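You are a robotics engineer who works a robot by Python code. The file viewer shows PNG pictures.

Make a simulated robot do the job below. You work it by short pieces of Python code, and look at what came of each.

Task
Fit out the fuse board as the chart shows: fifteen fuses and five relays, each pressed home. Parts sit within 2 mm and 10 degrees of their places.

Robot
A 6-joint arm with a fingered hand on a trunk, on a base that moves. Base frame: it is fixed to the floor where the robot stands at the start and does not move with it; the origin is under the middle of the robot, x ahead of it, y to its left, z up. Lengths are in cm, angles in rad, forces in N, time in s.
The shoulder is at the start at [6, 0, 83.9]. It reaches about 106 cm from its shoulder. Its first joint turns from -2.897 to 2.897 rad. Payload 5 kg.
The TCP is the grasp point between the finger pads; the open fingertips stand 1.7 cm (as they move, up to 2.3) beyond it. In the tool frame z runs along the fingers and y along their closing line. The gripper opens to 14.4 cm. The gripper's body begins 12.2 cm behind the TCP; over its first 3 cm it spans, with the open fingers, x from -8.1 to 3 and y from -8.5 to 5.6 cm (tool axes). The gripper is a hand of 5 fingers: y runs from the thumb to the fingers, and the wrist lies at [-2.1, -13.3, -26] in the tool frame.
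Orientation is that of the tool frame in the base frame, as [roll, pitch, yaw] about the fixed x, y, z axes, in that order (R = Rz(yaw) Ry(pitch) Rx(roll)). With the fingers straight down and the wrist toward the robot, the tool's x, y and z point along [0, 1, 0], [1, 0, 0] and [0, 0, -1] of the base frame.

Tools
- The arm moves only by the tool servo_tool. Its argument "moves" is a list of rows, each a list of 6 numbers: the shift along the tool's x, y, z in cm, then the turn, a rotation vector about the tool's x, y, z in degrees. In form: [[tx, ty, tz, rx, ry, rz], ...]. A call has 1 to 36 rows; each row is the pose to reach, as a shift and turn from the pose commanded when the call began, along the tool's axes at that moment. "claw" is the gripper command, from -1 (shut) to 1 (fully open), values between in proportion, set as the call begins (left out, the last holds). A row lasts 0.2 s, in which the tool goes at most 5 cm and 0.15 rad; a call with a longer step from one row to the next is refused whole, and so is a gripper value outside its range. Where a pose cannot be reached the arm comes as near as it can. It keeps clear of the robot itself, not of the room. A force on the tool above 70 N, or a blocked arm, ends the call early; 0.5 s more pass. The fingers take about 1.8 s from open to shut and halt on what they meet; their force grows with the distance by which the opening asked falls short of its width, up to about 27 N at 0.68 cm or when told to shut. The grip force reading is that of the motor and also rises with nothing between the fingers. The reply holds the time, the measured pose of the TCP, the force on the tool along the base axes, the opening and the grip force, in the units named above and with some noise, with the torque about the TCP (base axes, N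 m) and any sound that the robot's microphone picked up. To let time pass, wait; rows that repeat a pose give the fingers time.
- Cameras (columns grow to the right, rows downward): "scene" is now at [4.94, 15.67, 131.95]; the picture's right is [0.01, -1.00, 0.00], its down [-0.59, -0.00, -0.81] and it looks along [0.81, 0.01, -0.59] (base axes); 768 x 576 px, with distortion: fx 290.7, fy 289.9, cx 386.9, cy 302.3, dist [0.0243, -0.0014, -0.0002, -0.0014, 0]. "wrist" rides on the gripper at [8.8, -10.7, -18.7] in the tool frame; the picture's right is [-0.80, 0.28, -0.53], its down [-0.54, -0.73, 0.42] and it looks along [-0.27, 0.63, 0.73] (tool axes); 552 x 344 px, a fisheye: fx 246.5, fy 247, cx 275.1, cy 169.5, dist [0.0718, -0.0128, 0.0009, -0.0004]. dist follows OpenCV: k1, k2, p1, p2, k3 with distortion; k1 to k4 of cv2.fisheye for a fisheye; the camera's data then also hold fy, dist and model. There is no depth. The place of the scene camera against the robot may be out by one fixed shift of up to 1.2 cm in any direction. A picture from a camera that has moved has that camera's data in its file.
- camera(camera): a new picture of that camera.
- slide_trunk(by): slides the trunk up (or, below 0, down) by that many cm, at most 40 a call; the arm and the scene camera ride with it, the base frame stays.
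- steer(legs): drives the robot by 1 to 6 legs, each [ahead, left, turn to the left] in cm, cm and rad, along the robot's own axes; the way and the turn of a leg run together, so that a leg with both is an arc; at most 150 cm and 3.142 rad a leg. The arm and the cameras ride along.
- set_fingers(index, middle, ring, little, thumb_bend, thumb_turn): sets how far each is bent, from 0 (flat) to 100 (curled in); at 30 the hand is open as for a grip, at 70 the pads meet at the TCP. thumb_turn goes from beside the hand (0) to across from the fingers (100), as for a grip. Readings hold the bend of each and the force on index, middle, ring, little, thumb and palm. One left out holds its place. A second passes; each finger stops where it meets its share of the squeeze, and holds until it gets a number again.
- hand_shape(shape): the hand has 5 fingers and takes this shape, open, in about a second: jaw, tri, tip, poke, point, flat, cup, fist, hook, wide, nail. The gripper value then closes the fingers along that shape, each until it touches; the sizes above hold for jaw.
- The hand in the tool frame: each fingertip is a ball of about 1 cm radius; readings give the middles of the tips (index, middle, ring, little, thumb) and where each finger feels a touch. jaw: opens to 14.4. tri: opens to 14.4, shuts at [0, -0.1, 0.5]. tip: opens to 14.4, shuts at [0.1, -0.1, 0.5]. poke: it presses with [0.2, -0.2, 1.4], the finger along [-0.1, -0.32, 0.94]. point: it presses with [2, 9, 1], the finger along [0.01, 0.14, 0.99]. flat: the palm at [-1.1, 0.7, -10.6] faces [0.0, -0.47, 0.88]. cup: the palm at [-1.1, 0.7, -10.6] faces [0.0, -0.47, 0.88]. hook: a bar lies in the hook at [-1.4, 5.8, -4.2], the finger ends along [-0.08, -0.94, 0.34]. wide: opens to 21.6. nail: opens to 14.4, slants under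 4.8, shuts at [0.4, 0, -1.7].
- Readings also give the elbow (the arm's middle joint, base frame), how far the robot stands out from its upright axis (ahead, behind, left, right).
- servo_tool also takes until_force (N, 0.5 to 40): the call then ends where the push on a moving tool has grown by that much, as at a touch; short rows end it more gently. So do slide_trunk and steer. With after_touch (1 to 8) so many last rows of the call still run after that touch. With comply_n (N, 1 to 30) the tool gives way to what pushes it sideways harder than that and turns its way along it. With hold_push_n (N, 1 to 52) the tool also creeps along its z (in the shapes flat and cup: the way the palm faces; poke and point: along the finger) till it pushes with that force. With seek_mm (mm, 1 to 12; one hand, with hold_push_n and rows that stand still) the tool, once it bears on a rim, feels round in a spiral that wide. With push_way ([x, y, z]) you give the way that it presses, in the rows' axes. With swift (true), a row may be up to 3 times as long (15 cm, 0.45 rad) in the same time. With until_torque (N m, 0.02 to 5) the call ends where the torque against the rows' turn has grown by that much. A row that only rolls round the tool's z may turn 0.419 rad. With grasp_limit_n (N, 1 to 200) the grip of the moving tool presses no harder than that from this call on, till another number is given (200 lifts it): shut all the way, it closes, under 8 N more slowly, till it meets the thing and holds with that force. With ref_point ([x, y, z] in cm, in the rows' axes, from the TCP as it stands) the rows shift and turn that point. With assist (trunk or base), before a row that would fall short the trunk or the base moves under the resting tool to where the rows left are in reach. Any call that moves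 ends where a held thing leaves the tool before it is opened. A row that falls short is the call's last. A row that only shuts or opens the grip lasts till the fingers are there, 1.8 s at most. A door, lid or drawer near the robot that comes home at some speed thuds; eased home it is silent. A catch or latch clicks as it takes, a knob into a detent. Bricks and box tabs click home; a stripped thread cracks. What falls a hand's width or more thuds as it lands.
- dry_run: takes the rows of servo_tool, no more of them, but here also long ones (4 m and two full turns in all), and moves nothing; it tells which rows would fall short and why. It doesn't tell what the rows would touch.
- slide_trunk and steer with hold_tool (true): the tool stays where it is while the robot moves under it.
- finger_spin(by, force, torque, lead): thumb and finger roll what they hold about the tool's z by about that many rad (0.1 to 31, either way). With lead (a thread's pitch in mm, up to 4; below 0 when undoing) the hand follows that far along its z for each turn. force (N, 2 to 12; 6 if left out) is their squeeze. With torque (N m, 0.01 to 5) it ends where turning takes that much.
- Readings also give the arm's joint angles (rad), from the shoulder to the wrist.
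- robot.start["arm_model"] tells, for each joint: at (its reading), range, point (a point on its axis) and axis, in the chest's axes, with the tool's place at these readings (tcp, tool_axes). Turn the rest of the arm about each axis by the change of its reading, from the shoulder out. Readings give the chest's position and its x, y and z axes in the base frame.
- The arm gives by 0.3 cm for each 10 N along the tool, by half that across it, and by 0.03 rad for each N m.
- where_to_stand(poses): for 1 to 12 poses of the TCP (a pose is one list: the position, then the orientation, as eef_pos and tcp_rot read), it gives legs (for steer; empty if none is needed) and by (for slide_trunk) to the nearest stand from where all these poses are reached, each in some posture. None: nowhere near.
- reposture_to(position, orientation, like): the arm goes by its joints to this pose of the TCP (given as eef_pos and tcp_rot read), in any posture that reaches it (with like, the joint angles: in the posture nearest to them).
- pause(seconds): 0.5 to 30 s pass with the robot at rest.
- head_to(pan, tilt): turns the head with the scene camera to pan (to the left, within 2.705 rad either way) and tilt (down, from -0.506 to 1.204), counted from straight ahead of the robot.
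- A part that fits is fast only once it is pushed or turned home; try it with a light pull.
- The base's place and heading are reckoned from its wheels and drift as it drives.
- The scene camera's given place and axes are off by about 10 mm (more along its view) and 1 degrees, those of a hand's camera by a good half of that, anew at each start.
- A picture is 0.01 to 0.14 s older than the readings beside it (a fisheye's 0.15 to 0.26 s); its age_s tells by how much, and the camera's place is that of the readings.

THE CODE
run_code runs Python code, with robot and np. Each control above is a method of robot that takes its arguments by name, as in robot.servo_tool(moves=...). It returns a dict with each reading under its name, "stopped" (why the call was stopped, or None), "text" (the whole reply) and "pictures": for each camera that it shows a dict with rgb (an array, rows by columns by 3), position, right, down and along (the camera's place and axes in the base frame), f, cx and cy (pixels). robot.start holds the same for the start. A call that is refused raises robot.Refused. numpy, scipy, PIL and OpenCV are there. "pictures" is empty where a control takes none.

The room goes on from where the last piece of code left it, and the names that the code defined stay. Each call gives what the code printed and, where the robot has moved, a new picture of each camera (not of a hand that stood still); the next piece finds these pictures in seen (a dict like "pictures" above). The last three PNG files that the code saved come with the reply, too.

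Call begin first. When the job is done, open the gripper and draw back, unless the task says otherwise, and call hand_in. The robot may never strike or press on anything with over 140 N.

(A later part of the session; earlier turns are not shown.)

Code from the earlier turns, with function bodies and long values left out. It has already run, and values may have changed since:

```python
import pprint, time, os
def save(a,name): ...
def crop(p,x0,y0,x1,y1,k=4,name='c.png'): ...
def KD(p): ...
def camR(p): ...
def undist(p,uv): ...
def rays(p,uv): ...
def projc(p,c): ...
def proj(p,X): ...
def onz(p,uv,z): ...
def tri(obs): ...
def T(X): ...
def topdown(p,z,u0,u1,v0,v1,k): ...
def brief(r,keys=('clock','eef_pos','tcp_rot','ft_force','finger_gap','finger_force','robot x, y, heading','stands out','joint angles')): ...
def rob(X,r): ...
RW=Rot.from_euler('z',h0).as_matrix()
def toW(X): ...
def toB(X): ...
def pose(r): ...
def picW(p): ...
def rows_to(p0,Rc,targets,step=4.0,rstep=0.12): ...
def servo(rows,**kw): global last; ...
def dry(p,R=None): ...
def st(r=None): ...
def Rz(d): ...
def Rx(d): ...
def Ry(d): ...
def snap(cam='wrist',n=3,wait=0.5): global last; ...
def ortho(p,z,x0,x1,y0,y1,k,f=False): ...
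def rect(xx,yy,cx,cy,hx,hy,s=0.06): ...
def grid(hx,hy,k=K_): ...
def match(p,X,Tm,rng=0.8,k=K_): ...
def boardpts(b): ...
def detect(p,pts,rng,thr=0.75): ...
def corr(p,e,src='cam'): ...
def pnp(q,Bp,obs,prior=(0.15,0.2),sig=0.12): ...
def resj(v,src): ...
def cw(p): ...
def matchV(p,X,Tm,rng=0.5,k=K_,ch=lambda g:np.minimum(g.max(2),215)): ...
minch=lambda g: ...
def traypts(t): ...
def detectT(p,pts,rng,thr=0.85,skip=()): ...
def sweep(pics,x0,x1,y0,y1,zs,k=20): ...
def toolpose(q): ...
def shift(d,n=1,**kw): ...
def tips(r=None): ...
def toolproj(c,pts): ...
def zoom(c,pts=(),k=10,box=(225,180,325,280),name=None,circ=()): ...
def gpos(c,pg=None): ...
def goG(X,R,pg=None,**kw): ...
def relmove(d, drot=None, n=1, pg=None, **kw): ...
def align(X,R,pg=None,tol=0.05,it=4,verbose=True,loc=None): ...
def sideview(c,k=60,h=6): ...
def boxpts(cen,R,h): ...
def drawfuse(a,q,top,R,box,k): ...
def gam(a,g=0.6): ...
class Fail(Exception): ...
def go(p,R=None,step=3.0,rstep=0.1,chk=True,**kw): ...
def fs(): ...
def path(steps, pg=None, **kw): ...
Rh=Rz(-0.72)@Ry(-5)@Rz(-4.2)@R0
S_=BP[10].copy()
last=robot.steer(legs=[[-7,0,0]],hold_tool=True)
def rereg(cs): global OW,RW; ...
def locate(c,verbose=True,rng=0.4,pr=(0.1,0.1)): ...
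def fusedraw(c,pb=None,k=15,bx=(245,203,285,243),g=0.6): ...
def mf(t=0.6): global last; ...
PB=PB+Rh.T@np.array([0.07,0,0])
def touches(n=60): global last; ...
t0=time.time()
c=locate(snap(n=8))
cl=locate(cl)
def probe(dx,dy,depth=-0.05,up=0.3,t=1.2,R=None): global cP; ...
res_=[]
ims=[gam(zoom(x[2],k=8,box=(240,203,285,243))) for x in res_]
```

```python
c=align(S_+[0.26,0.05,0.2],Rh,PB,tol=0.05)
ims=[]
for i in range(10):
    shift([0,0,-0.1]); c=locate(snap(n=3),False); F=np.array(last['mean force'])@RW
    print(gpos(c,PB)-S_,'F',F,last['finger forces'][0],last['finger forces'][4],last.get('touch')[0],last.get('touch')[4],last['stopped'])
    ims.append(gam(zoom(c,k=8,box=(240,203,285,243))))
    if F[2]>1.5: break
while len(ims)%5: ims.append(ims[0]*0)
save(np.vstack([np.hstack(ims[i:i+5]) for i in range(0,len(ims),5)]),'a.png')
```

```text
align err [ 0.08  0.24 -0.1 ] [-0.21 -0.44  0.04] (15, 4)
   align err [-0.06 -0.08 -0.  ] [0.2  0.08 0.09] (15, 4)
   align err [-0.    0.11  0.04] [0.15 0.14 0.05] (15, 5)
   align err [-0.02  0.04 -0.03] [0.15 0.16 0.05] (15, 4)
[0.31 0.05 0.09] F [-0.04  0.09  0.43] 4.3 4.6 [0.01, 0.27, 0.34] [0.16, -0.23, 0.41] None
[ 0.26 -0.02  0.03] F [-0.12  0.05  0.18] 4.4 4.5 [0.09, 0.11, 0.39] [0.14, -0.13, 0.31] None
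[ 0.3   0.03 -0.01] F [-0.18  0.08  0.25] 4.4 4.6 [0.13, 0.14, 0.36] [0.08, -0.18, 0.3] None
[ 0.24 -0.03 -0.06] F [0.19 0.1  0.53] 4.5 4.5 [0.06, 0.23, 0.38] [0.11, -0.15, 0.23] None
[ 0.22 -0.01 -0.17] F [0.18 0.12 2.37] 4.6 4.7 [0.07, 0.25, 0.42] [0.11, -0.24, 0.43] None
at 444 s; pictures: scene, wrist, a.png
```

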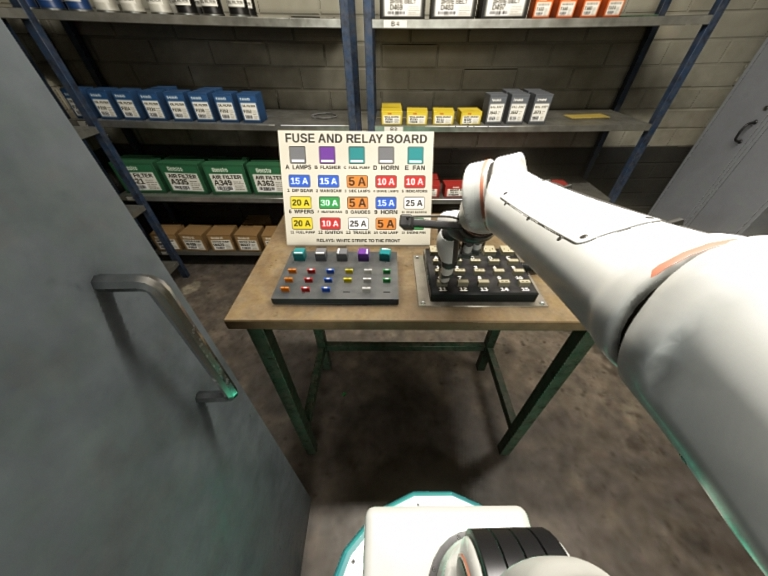

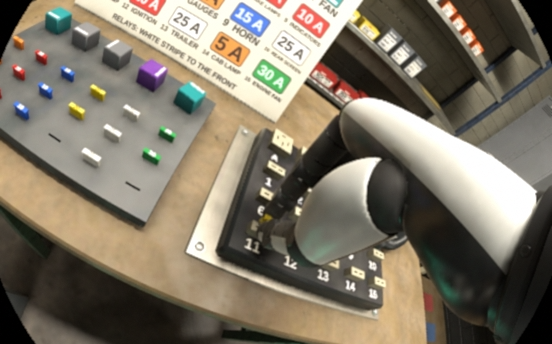

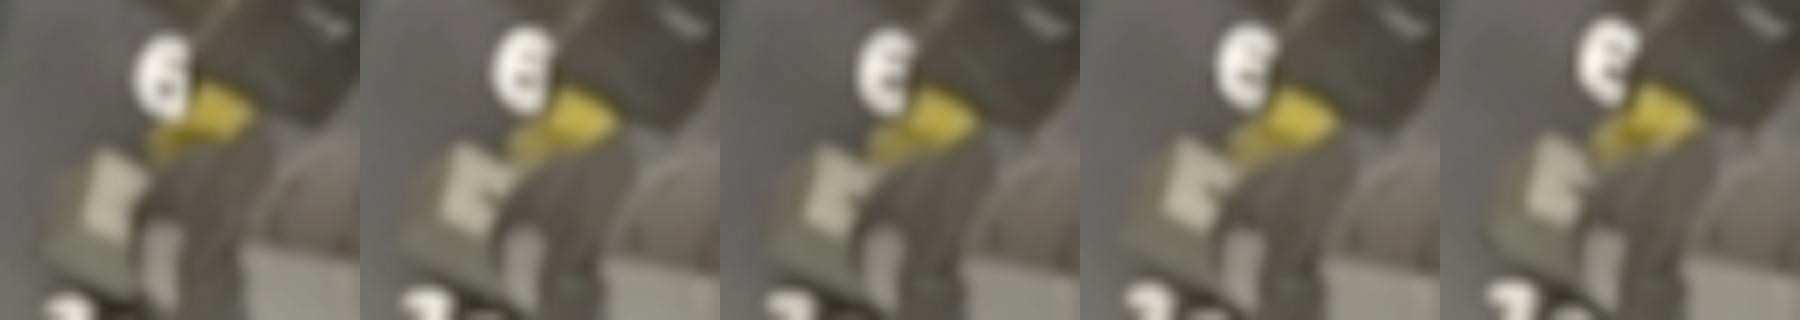

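```python
def blob(c,col='y',box=(255,208,285,230)):
    x0,y0,x1,y1=box; a=c['f32'][y0:y1,x0:x1]; w=np.minimum(a[...,0],a[...,1])-a[...,2]; w=np.clip(w-0.6*w.max(),0,None)
    yy,xx=np.mgrid[y0:y1,x0:x1]; return np.array([(w*xx).sum(),(w*yy).sum()])/w.sum()
print(blob(c))
servo([[0]*6]*2,grasp_limit_n=12); 
ims=[]
for i in range(10):
    if i: shift([0,0,-0.1])
    c=locate(snap(n=3),False); F=np.array(last['mean force'])@RW
    print(gpos(c,PB)-S_,'F',F,last['finger forces'][0],last['finger forces'][4],last.get('touch')[0],last.get('touch')[4],last['stopped'],blob(c))
    ims.append(gam(zoom(c,k=8,box=(240,203,285,243))))
    if F[2]>9 or (gpos(c,PB)-S_)[2]<-0.5: break
while len(ims)%5: ims.append(ims[0]*0)
save(np.vstack([np.hstack(ims[i:i+5]) for i in range(0,len(ims),5)]),'a.png')
print(last['text'])
```

```text
[266.83 217.09]
[ 0.21 -0.04 -0.21] F [0.27 0.1  1.46] 11.0 11.3 [0.13, 0.19, 0.37] [0.15, -0.2, 0.42] None [266.86 216.35]
[ 0.24 -0.01 -0.23] F [-0.28 -0.92  3.3 ] 10.9 11.6 [0.06, 0.22, 0.42] [0.05, -0.21, 0.43] None [267.12 216.47]
[ 0.28  0.01 -0.26] F [-0.44 -0.49  4.69] 11.2 11.8 [0.13, 0.17, 0.34] [0.09, -0.19, 0.39] None [267.01 216.47]
[ 0.31  0.02 -0.27] F [-1.16 -0.74  6.09] 11.0 12.3 [0.19, 0.15, 0.35] [0.09, -0.27, 0.38] None [267.59 216.38]
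[ 0.31  0.02 -0.27] F [-1.18 -0.68  6.56] 10.9 12.3 [0.13, 0.2, 0.42] [0.09, -0.18, 0.34] None [267.34 216.37]
[ 0.33  0.03 -0.29] F [-1.24 -0.8   8.22] 11.0 12.7 [0.08, 0.19, 0.42] [0.08, -0.16, 0.37] None [267.59 216.41]
[ 0.33  0.02 -0.31] F [-0.86 -1.26  9.93] 11.4 13.0 [0.08, 0.2, 0.39] [0.07, -0.14, 0.47] None [267.62 216.38]
clock: 450.2
eef_pos: [82.81, 24.44, 92.44]
tcp_rot: [3.046, -0.001, -2.845]
ft_force: [1.5, -1.3, 10.7]
mean force: [1.49, -0.33, 9.93]
wrist_torque: [-0.04, 0.0, -0.02]
finger_gap: 0.06
finger_force: 12.0
shape: tip
bend: [70.0, 100.0, 100.0, 100.0, 71.0, 100.0]
finger forces: [11.4, 0.1, 0.1, 0.0, 13.0, 0.0]
fingertips: [[0.23, 0.89, 0.57], [-1.16, -0.34, -8.32], [-3.56, -0.56, -9.19], [-5.32, -0.84, -10.04], [-0.02, -0.92, 0.39]]
touch: [[0.08, 0.2, 0.39], -, -, -, [0.07, -0.14, 0.47]]
joint angles: [-0.016, -0.281, 0.0, 2.049, -0.305, 0.74, -0.023]
elbow: [105.13, -27.83, 121.3]
trunk travel left (down, up): [-27.0, 32.0]
robot x, y, heading: [105.55, -27.78, 1.949]
stands out: [61.7, 31.9, 31.9, 31.9]
chest position: [105.12, -27.8, 86.17]
chest axes: [[-0.3717, 0.9283, 0.0001], [-0.9283, -0.3717, -0.0003], [-0.0002, -0.0002, 1.0]]
head pan, tilt: [0.002, 0.75]
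at 450 s; pictures: scene, wrist, a.png
```

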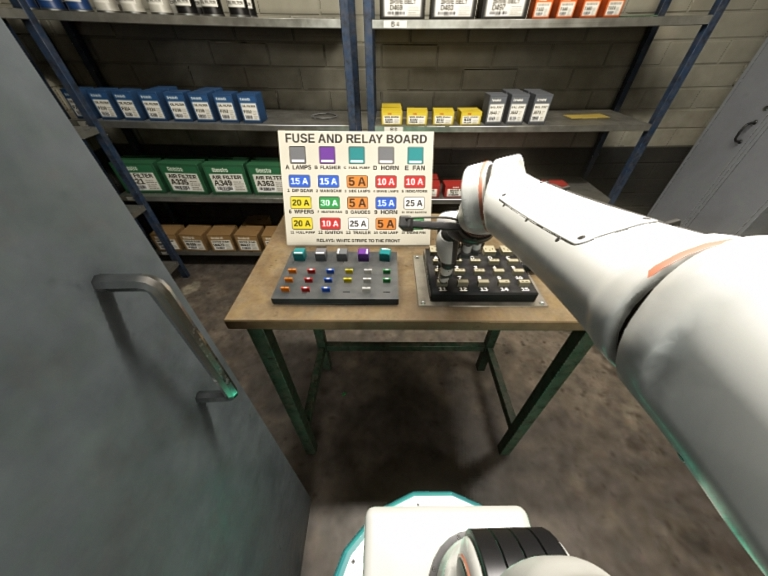

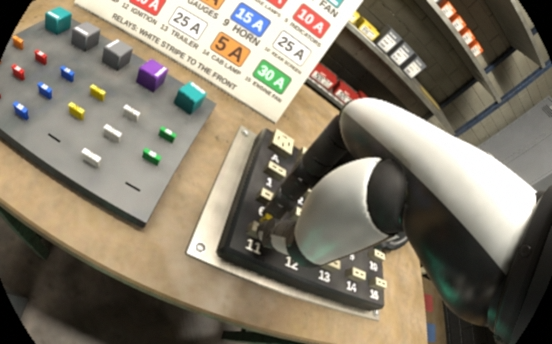

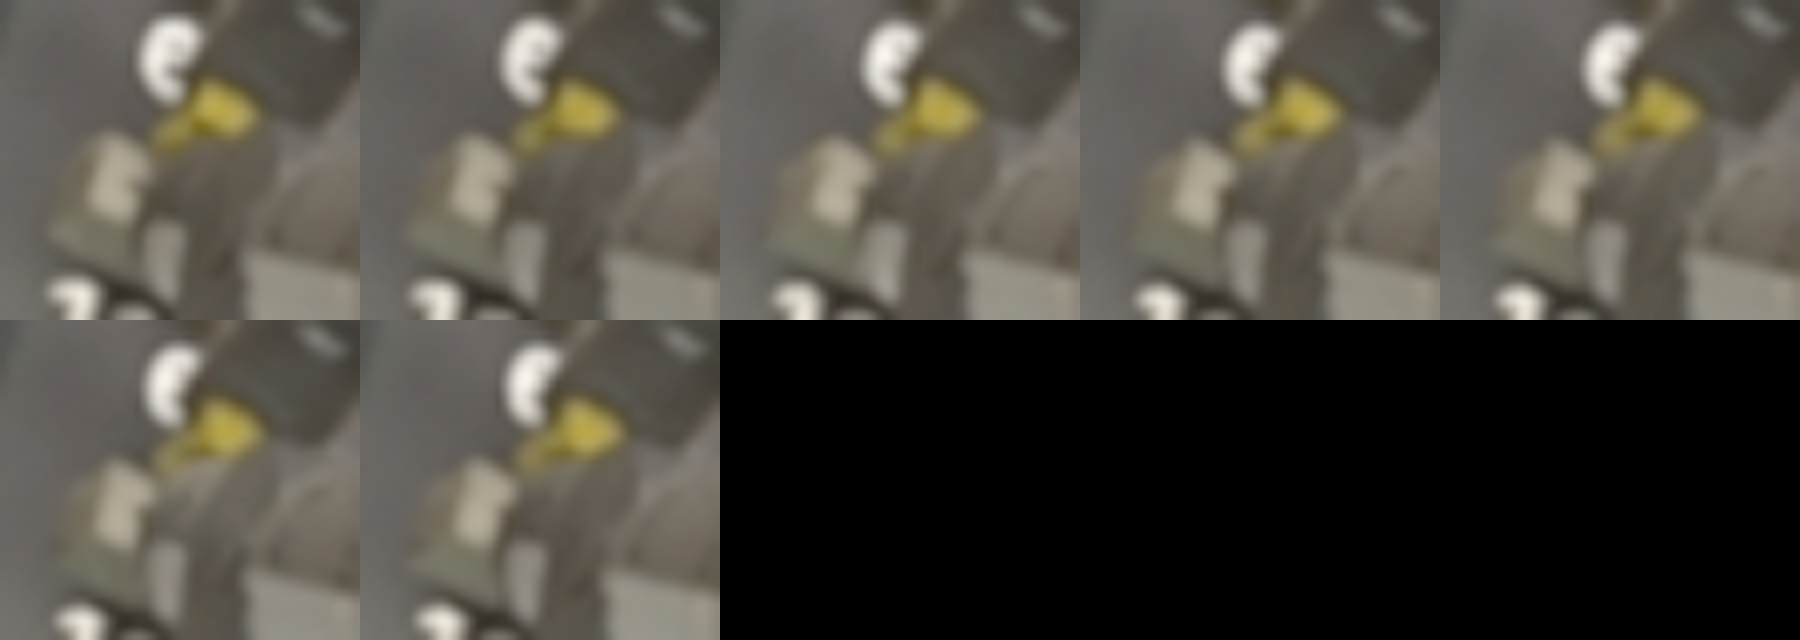

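```python
shift([0,0,1.0],4); servo([[0]*6]*2,grasp_limit_n=4); fs()
c=align(S_+[0.25,0.0,0.2],Rh,PB,tol=0.05); c_a=locate(snap(n=6),False); print(blob(c_a)); fs()
for i in range(4):
    shift([0,0,-0.2]); c=locate(snap(n=2),False); F=np.array(last['mean force'])@RW
    print(gpos(c,PB)-S_,'F',F,last['finger forces'][0],last['finger forces'][4],last.get('touch')[0],last.get('touch')[4],last['stopped'],blob(c))
    if (gpos(c,PB)-S_)[2]<-0.38: break
c_b=locate(snap(n=6),False)
shift([0,0,0.8],3); mf(3); c_c=locate(snap(n=6),False); print(gpos(c_c,PB)-S_,blob(c_c)); fs()
save(np.vstack([np.hstack([fusedraw(x,k=14)[j] for x in(c_a,c_b,c_c)]) for j in(0,1)]),'a.png')
```

```text
t 452.1 G [49.93  1.44 92.3 ] F [ 0.03  0.03 -0.2 ] gap 0.0 gf 4.6 ff 5.1 5.1 touch [0.19, 0.2, 0.43] [0.12, -0.25, 0.43] tips [0.23, 0.89, 0.57] [0.09, -1.16, 0.37]  []
   align err [-0.08 -0.09  0.02] [0.16 0.12 0.06] (15, 4)
   align err [ 0.02  0.02 -0.06] [0.14 0.16 0.05] (15, 4)
[266.43 217.23]
    t 454.1 G [49.69  1.47 92.4 ] F [ 0.01  0.19 -0.03] gap 0.0 gf 3.8 ff 3.8 3.9 touch [0.15, 0.26, 0.43] [0.15, -0.34, 0.38] tips [0.23, 0.89, 0.57] [-0.01, -1.19, 0.45]  []
[0.26 0.01 0.02] F [-0.22 -0.09  0.3 ] 3.8 4.0 [0.17, 0.2, 0.38] [0.08, -0.25, 0.4] None [266.53 217.25]
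[ 0.19 -0.04 -0.16] F [ 0.14 -0.02  1.65] 3.9 3.9 [0.19, 0.19, 0.54] [0.13, -0.3, 0.38] None [266.32 217.24]
[ 0.15 -0.03 -0.21] F [ 0.58 -0.29  3.88] 4.5 3.9 [0.22, 0.2, 0.46] [0.12, -0.18, 0.38] None [266.71 216.77]
[ 0.14  0.01 -0.42] F [ 0.61 -0.1   4.94] 4.6 4.0 [0.26, 0.2, 0.54] [0.14, -0.24, 0.46] None [267.97 216.  ]
[0.14 0.05 0.22] [267.23 217.  ]
    t 463.3 G [49.71  1.38 92.35] F [ 0.25 -0.05 -0.09] gap 0.0 gf 4.0 ff 3.3 3.2 touch [0.18, 0.08, 0.61] [0.03, -0.29, 0.52] tips [0.23, 0.89, 0.57] [-0.01, -1.19, 0.5]  []
at 463 s; pictures: scene, wrist, a.png
```

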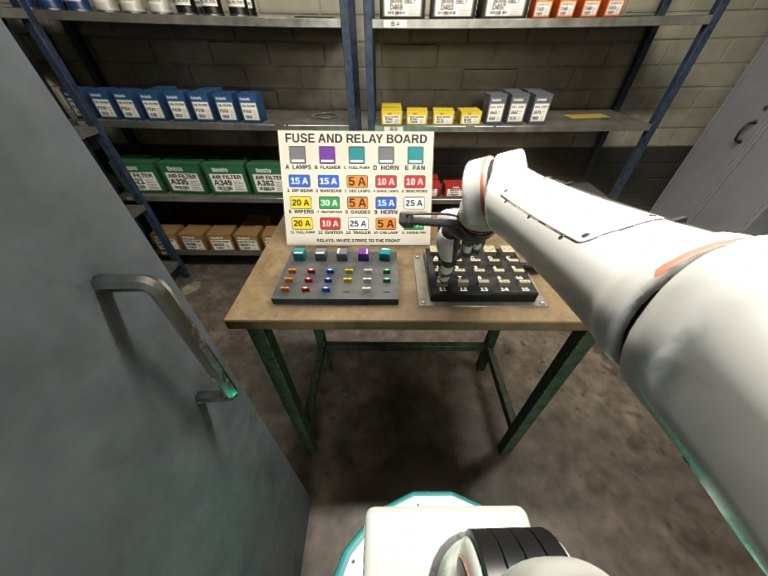

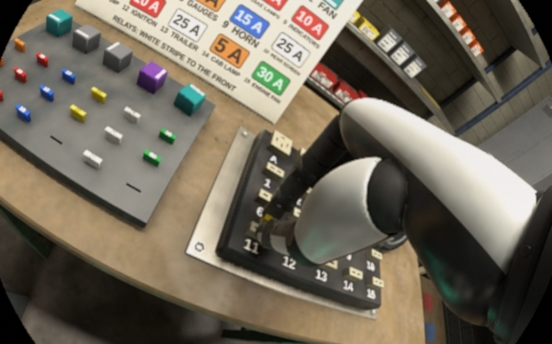

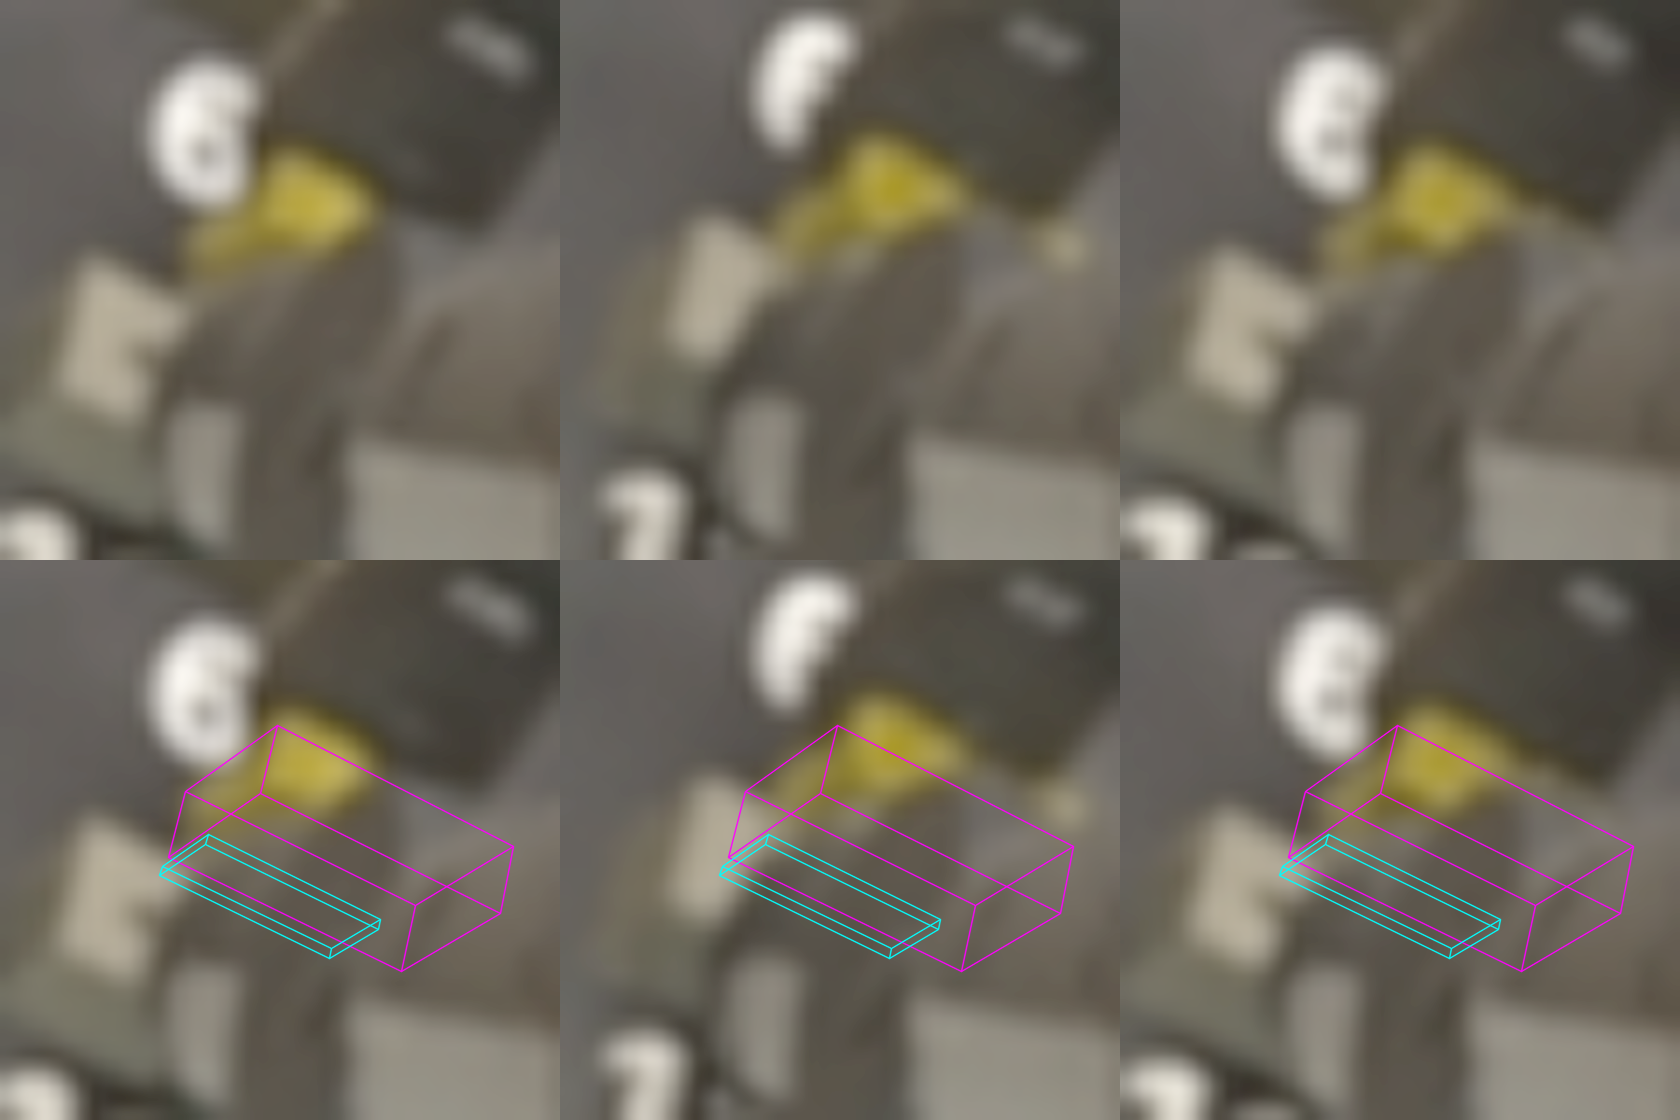

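```python
servo([[0]*6]*2,grasp_limit_n=5)
def probe(dx,dy,depth=-0.05,up=0.3,t=1.0,R=None):
    c=locate(snap(n=1,wait=0.5),False); e=S_+[dx,dy,0]-gpos(c,PB)
    if abs(e[0])>0.02 or abs(e[1])>0.02: relmove([e[0],e[1],0],pg=PB)
    relmove([0,0,e[2]+depth],n=2,pg=PB)
    c=locate(snap(n=2,wait=t),False); F=np.array(last['mean force'])@RW; g=gpos(c,PB)-S_
    print('probe',(dx,dy),'at',g,'F',F,last.get('touch')[0],last.get('touch')[4],blob(c))
    relmove([0,0,up-depth],n=2,pg=PB)
    return g,F,c
res_=[]
for dx in (0.15,0.07,0,-0.07,-0.14,-0.21,-0.28,-0.35,0.15,0.25):
    res_.append(probe(dx,0,depth=-0.4,up=0.1))
ims=[gam(zoom(x[2],k=8,box=(240,203,285,243))) for x in res_]
save(np.vstack([np.hstack(ims[i:i+5]) for i in range(0,len(ims),5)]),'a.png')
```

```text
probe (0.15, 0) at [ 0.21 -0.08 -0.37] F [ 0.17 -0.16  0.67] [0.22, 0.15, 0.57] [0.2, -0.37, 0.53] [267.35 217.05]
probe (0.07, 0) at [ 0.15 -0.02 -0.31] F [-1.57  0.3   0.88] [0.14, 0.15, 0.44] [0.13, -0.39, 0.58] [267.25 216.66]
probe (0, 0) at [-0.    0.01 -0.38] F [-0.06 -0.21  1.59] [0.19, 0.09, 0.51] [0.12, -0.27, 0.44] [266.75 216.87]
probe (-0.07, 0) at [-0.05  0.02 -0.3 ] F [0.83 0.27 1.25] [0.24, 0.09, 0.62] [0.1, -0.27, 0.5] [266.71 216.88]
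probe (-0.14, 0) at [-0.14 -0.06 -0.32] F [1.78 0.6  1.43] [0.23, 0.05, 0.58] [0.08, -0.26, 0.33] [266.82 217.04]
probe (-0.21, 0) at [-0.21 -0.01 -0.34] F [1.04 0.47 0.83] [0.06, 0.26, 0.59] [0.07, -0.13, 0.4] [267.33 216.16]
probe (-0.28, 0) at [-0.3   0.09 -0.38] F [-0.07 -0.05  0.91] [0.18, 0.14, 0.55] [0.12, -0.23, 0.43] [267.51 215.96]
probe (-0.35, 0) at [-0.28  0.01 -0.38] F [2.31 0.06 1.12] [0.06, 0.19, 0.61] [0.09, -0.14, 0.21] [267.72 215.92]
probe (0.15, 0) at [ 0.21 -0.04 -0.38] F [-0.09  0.01  0.64] [0.12, 0.26, 0.49] [0.12, -0.22, 0.48] [267.55 215.78]
probe (0.25, 0) at [ 0.17  0.08 -0.37] F [ 0.03 -0.26 -0.2 ] [0.09, 0.2, 0.51] [0.1, -0.11, 0.4] [267.73 216.12]
at 498 s; pictures: scene, wrist, a.png
```

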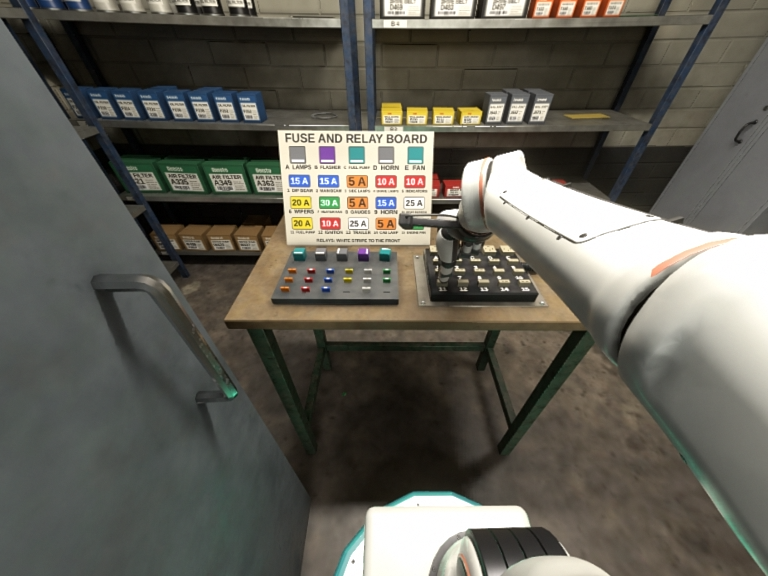

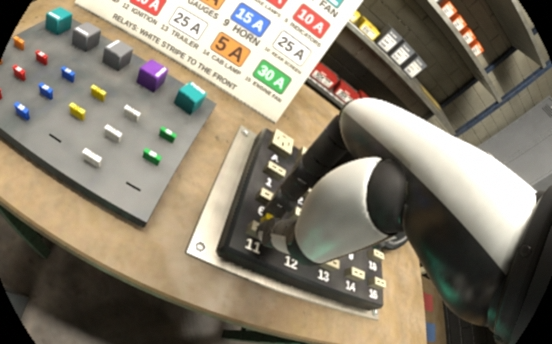

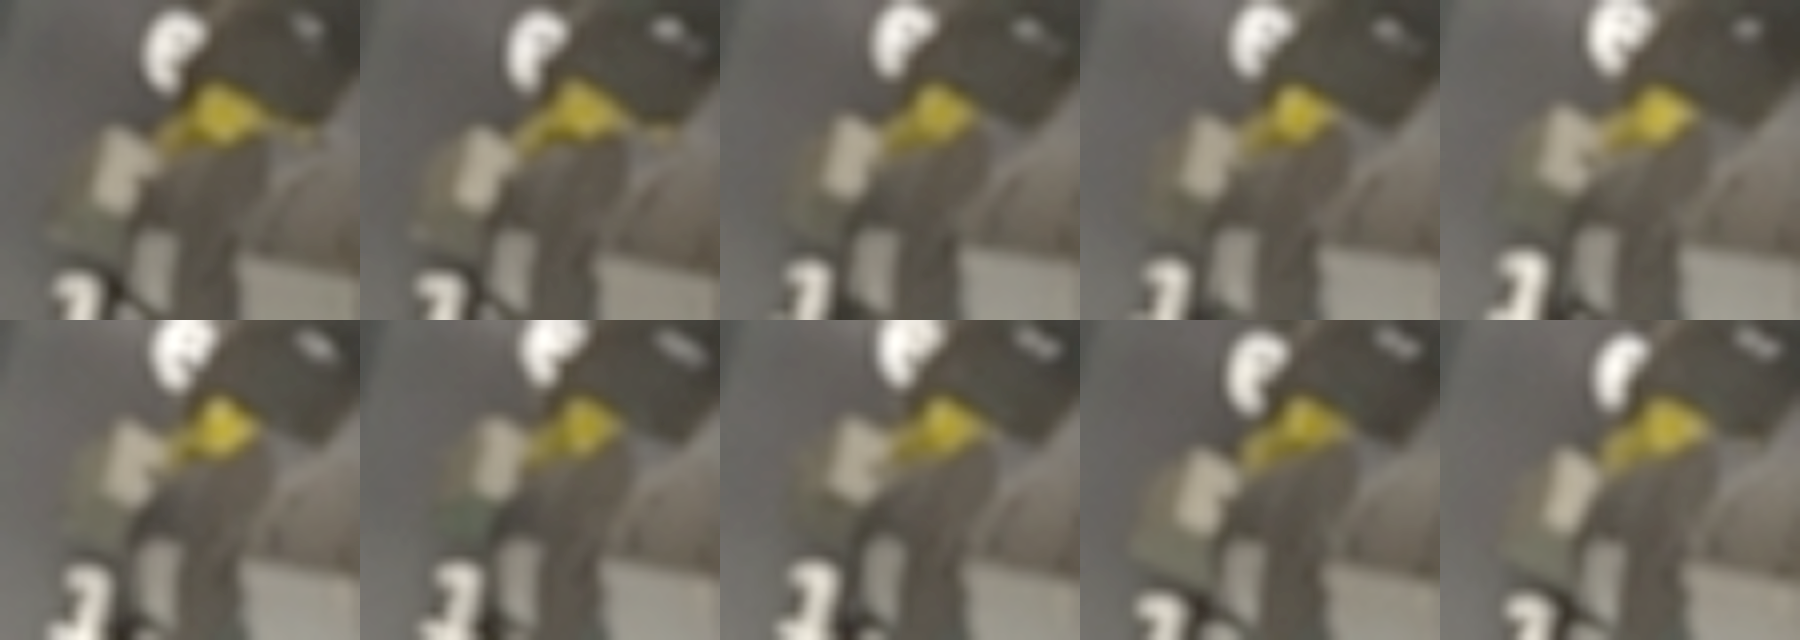

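```python
def rd(tag='',n=1,t=0.8):
    c=locate(snap(n=n,wait=t),False); F=np.array(last['mean force'])@RW; g=gpos(c,PB)-S_; tt=last.get('touch') or [None]*5
    print(tag,'at',g,'F',F,'ff',last['finger forces'][0],last['finger forces'][4],tt[0],tt[4],blob(c)); return c
c=align(S_+[0.0,0.0,0.1],Rh,PB,tol=0.04); rd('start')
for i in range(6):
    shift([0,0,-0.1]); c=rd('down')
    if last['mean force'][2]>1.3: break
ims=[gam(zoom(c,k=8,box=(240,203,285,243)))]
for d,n in (([0.08,0,0],3),([-0.08,0,0],6),([0.08,0,0],3),([0,0.1,0],3),([0,-0.1,0],6),([0,0.1,0],3)):
    for i in range(n): shift(d); c=rd(str(d))
    ims.append(gam(zoom(c,k=8,box=(240,203,285,243))))
while len(ims)%4: ims.append(ims[0]*0)
save(np.vstack([np.hstack(ims[i:i+4]) for i in range(0,len(ims),4)]),'a.png')
```

```text
align err [-0.26 -0.05  0.09] [0.15 0.13 0.06] (15, 4)
   align err [ 0.01 -0.1  -0.06] [0.16 0.2  0.06] (15, 4)
   align err [ 0.07  0.07 -0.02] [0.15 0.12 0.06] (15, 4)
   align err [-0.01 -0.01 -0.01] [0.15 0.13 0.05] (15, 5)
start at [0.01 0.01 0.12] F [0.11 0.08 0.01] ff 4.6 4.6 [0.12, 0.13, 0.5] [0.12, -0.11, 0.41] [267.74 216.02]
down at [0.04 0.06 0.08] F [ 0.31 -0.3   0.21] ff 4.7 4.7 [0.1, 0.18, 0.57] [0.06, -0.17, 0.41] [267.67 216.07]
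down at [-0.02 -0.   -0.07] F [-0.02  0.18  0.09] ff 4.8 4.7 [0.07, 0.15, 0.49] [0.06, -0.26, 0.33] [267.7 216. ]
down at [-0.03  0.07 -0.17] F [ 0.06 -0.14  0.09] ff 4.7 4.7 [0.13, 0.14, 0.52] [0.08, -0.22, 0.45] [267.73 216.01]
down at [-0.07  0.05 -0.26] F [-0.21 -0.26 -0.03] ff 4.6 4.8 [0.09, 0.19, 0.46] [0.08, -0.19, 0.51] [268.38 215.63]
down at [-0.04  0.02 -0.37] F [-0.53  0.48  1.38] ff 4.5 5.2 [0.11, 0.19, 0.57] [0.12, -0.17, 0.46] [268.47 215.29]
[0.08, 0, 0] at [ 0.06  0.02 -0.37] F [-1.5  -0.51  0.83] ff 4.5 5.8 [0.16, 0.11, 0.5] [0.04, -0.27, 0.49] [267.89 215.9 ]
[0.08, 0, 0] at [ 0.07  0.02 -0.37] F [-1.32 -0.55  0.92] ff 4.7 5.8 [0.22, 0.13, 0.36] [0.04, -0.29, 0.5] [267.48 216.13]
[0.08, 0, 0] at [ 0.18  0.05 -0.35] F [-2.62 -0.5   0.98] ff 4.2 6.9 [0.13, 0.15, 0.33] [0.13, -0.45, 0.66] [267.16 216.39]
[-0.08, 0, 0] at [ 0.18  0.05 -0.35] F [-2.93 -1.    0.91] ff 4.1 6.9 [0.18, 0.12, 0.33] [0.09, -0.44, 0.57] [267.2  216.37]
[-0.08, 0, 0] at [ 0.11  0.05 -0.32] F [-0.98 -0.41  0.66] ff 4.6 5.5 [0.22, 0.06, 0.39] [0.13, -0.32, 0.58] [267.38 216.29]
[-0.08, 0, 0] at [ 0.05 -0.01 -0.34] F [-0.33  0.38  0.91] ff 5.0 5.1 [0.19, 0.14, 0.44] [0.04, -0.3, 0.44] [267.58 216.25]
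[-0.08, 0, 0] at [-0.08  0.02 -0.35] F [1.51 0.19 1.07] ff 5.8 4.3 [0.19, 0.1, 0.62] [0.04, -0.29, 0.37] [267.13 216.76]
[-0.08, 0, 0] at [-0.19 -0.   -0.37] F [2.58 0.62 1.36] ff 6.6 4.3 [0.11, 0.19, 0.63] [0.07, -0.32, 0.36] [267.58 216.76]
[-0.08, 0, 0] at [-0.23  0.01 -0.33] F [2.24 0.61 0.68] ff 6.2 4.0 [0.13, 0.17, 0.59] [0.12, -0.25, 0.35] [267.13 216.82]
[0.08, 0, 0] at [-0.19 -0.03 -0.34] F [1.05 0.39 0.82] ff 5.5 4.4 [0.1, 0.13, 0.59] [0.07, -0.17, 0.36] [267.2  216.78]
[0.08, 0, 0] at [-0.14  0.01 -0.35] F [0.34 0.2  1.28] ff 5.0 4.6 [0.07, 0.21, 0.59] [0.04, -0.23, 0.37] [267.6  216.85]
[0.08, 0, 0] at [-0.03 -0.   -0.36] F [-0.83  0.65  1.1 ] ff 4.6 5.4 [0.08, 0.1, 0.49] [0.09, -0.26, 0.5] [267.93 216.15]
[0, 0.1, 0] at [-0.01  0.03 -0.37] F [-0.81 -0.15  1.09] ff 4.5 5.5 [0.1, 0.11, 0.57] [0.09, -0.39, 0.43] [267.78 216.53]
[0, 0.1, 0] at [-0.    0.15 -0.31] F [-1.21 -0.98 -0.01] ff 4.1 5.2 [0.04, 0.1, 0.46] [0.1, -0.23, 0.56] [267.03 216.4 ]
[0, 0.1, 0] at [ 0.05  0.31 -0.36] F [0.07 0.3  0.07] ff 4.6 4.7 [0.24, 0.18, 0.54] [0.1, -0.23, 0.5] [267.59 215.84]
[0, -0.1, 0] at [ 0.01  0.2  -0.39] F [ 0.07 -0.04  0.8 ] ff 4.8 4.8 [0.2, 0.1, 0.48] [0.12, -0.21, 0.53] [267.79 215.56]
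[0, -0.1, 0] at [ 0.04  0.15 -0.4 ] F [-0.14  0.17  1.66] ff 4.8 4.9 [0.19, 0.14, 0.53] [0.09, -0.24, 0.51] [267.8  215.42]
[0, -0.1, 0] at [ 0.08  0.07 -0.34] F [-0.21 -0.23 -0.19] ff 4.8 4.7 [0.17, 0.18, 0.51] [0.12, -0.22, 0.54] [267.48 215.36]
[0, -0.1, 0] at [ 0.01 -0.   -0.39] F [-1.01  0.79  0.81] ff 3.9 5.3 [0.28, 0.18, 0.41] [0.14, -0.17, 0.6] [267.97 214.95]
[0, -0.1, 0] at [ 0.02 -0.18 -0.35] F [-1.32  0.43 -0.04] ff 3.7 5.2 [0.2, 0.28, 0.46] [0.14, -0.21, 0.64] [268.35 214.9 ]
[0, -0.1, 0] at [ 0.08 -0.3  -0.4 ] F [ 0.24  0.11 -0.17] ff 4.4 4.3 [0.18, 0.14, 0.55] [0.11, -0.24, 0.55] [268.05 215.25]
[0, 0.1, 0] at [ 0.07 -0.2  -0.38] F [ 0.28  0.14 -0.11] ff 4.3 4.4 [0.22, 0.24, 0.49] [0.05, -0.26, 0.53] [268.02 215.27]
[0, 0.1, 0] at [ 0.11 -0.07 -0.42] F [-0.03  0.17  0.32] ff 4.7 4.6 [0.22, 0.15, 0.49] [0.08, -0.19, 0.48] [268.06 215.2 ]
[0, 0.1, 0] at [ 0.01 -0.04 -0.37] F [-0.56 -0.54  0.19] ff 4.1 5.1 [0.21, 0.14, 0.39] [0.07, -0.24, 0.62] [267.6  214.79]
at 540 s; pictures: scene, wrist, a.png
```

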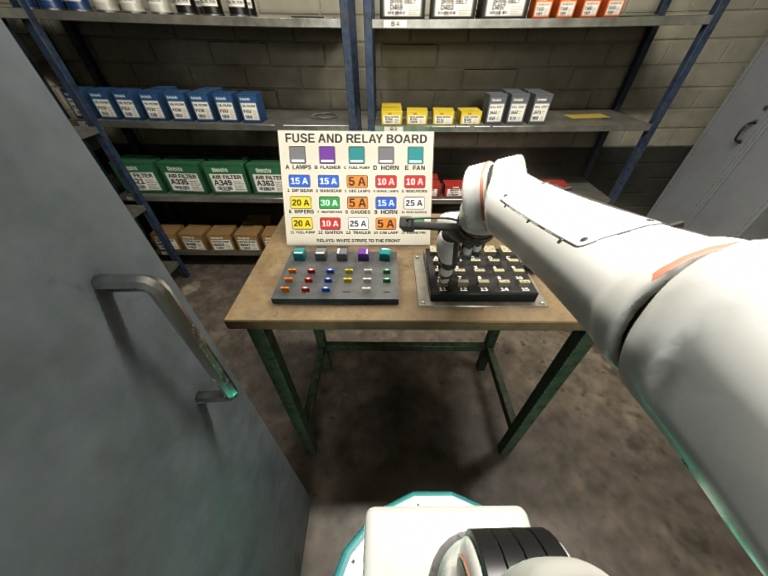

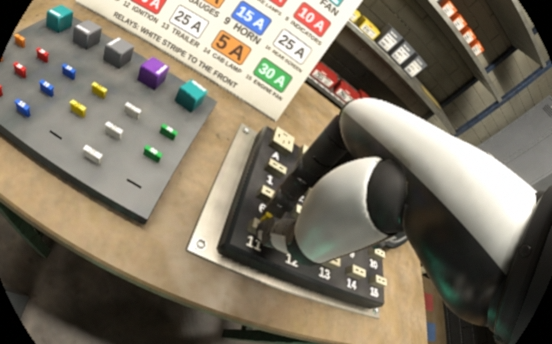

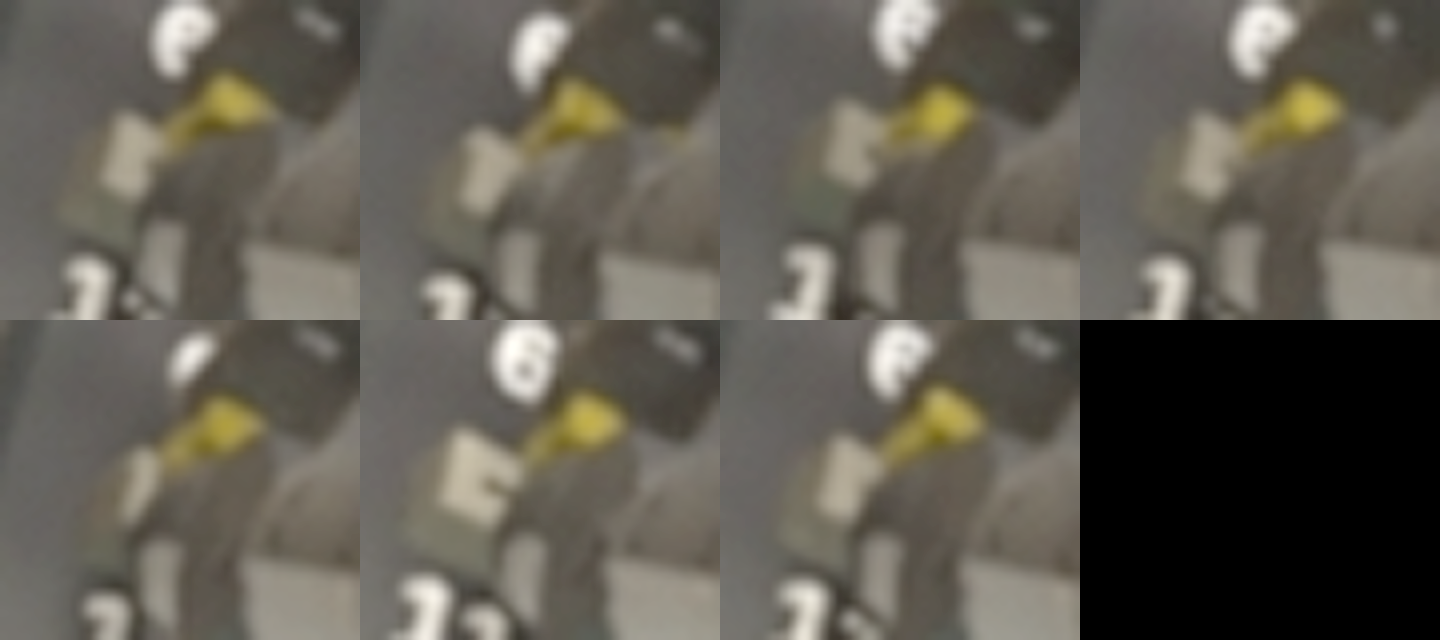

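```python
shift([0,0,0.5],2); servo([[0]*6]*2,grasp_limit_n=10); mf(2); rd('free')
def zline(dx,dy,R=None,Fmax=3.0,z0=0.0):
    R=Rh if R is None else R
    c=align(S_+[dx,dy,z0],R,PB,tol=0.035,verbose=False)
    tot=0; out=[]
    for i in range(9):
        d=0.2 if i==0 else 0.1
        shift([0,0,-d]); tot+=d; c=locate(snap(n=1,wait=0.7),False); F=np.array(last['mean force'])@RW; g=gpos(c,PB)-S_
        out.append((round(g[2],2),round(F[2],1)))
        if F[2]>Fmax or g[2]<-0.75: break
    print((dx,dy),g,F,[(float(a),float(b)) for a,b in out],blob(c),last['touch'][0],last['touch'][4])
    shift([0,0,tot],3); return c
ims=[]
for dx,dy in ((-0.05,0),(0.28,0),(-0.12,0),(-0.38,0),(-0.2,0),(0.04,0),(-0.1,0.15),(-0.1,-0.15)):
    c=zline(dx,dy); ims.append(gam(zoom(c,k=10,box=(240,203,285,243))))
save(np.vstack([np.hstack(ims[i:i+4]) for i in range(0,len(ims),4)]),'a.png')
```

```text
free at [0.11 0.02 0.12] F [-0.17  0.07 -0.29] ff 8.8 8.9 [0.12, 0.3, 0.49] [0.07, -0.11, 0.48] [267.53 214.86]
(-0.05, 0) [-0.06 -0.06 -0.53] [-0.28 -0.45  3.15] [(-0.2, 0.2), (-0.33, 0.6), (-0.36, 0.8), (-0.44, 1.7), (-0.5, 2.9), (-0.53, 3.1)] [267.4  214.95] [0.23, 0.24, 0.47] [0.12, -0.25, 0.58]
(0.28, 0) [ 0.22  0.03 -0.48] [-0.49 -1.    6.28] [(-0.22, 0.0), (-0.37, -0.1), (-0.41, 0.4), (-0.44, 2.8), (-0.44, 2.9), (-0.48, 6.3)] [267.63 214.75] [0.23, 0.25, 0.4] [0.22, -0.22, 0.44]
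(-0.12, 0) [-0.08 -0.01 -0.58] [0.18 0.35 4.7 ] [(-0.15, -0.4), (-0.28, -0.1), (-0.29, -0.3), (-0.38, 1.2), (-0.52, 2.5), (-0.52, 2.5), (-0.58, 4.7)] [267.54 215.04] [0.2, 0.09, 0.48] [0.05, -0.23, 0.43]
(-0.38, 0) [-0.42  0.07 -0.47] [ 0.15 -0.07  4.82] [(-0.13, -0.1), (-0.27, -0.0), (-0.32, -0.1), (-0.43, 1.1), (-0.44, 3.0), (-0.47, 4.8)] [267.33 215.15] [0.19, 0.23, 0.43] [0.12, -0.21, 0.57]
(-0.2, 0) [-0.1  -0.02 -0.55] [ 0.83 -0.13  3.71] [(-0.19, 0.0), (-0.33, 0.4), (-0.33, 0.4), (-0.45, 2.0), (-0.52, 2.8), (-0.55, 3.7)] [267.92 214.9 ] [0.15, 0.22, 0.5] [0.17, -0.24, 0.51]
(0.04, 0) [-0.04  0.03 -0.58] [-0.51 -0.13  3.89] [(-0.25, -0.0), (-0.29, -0.1), (-0.31, 0.9), (-0.44, 1.6), (-0.53, 2.6), (-0.58, 3.9)] [267.69 215.01] [0.16, 0.25, 0.57] [0.2, -0.14, 0.55]
(-0.1, 0.15) [-0.06  0.12 -0.55] [ 0.07 -0.66  4.25] [(-0.15, -0.2), (-0.29, 0.2), (-0.4, -0.0), (-0.46, -0.1), (-0.5, 2.5), (-0.52, 2.7), (-0.55, 4.2)] [268.14 215.04] [0.27, 0.23, 0.44] [0.14, -0.23, 0.42]
(-0.1, -0.15) [-0.13 -0.09 -0.57] [2.47 0.81 3.2 ] [(-0.25, -0.1), (-0.3, -0.0), (-0.43, 1.3), (-0.51, 1.8), (-0.57, 3.2)] [267.88 215.28] [0.18, 0.22, 0.53] [0.07, -0.25, 0.4]
at 629 s; pictures: scene, wrist, a.png
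```

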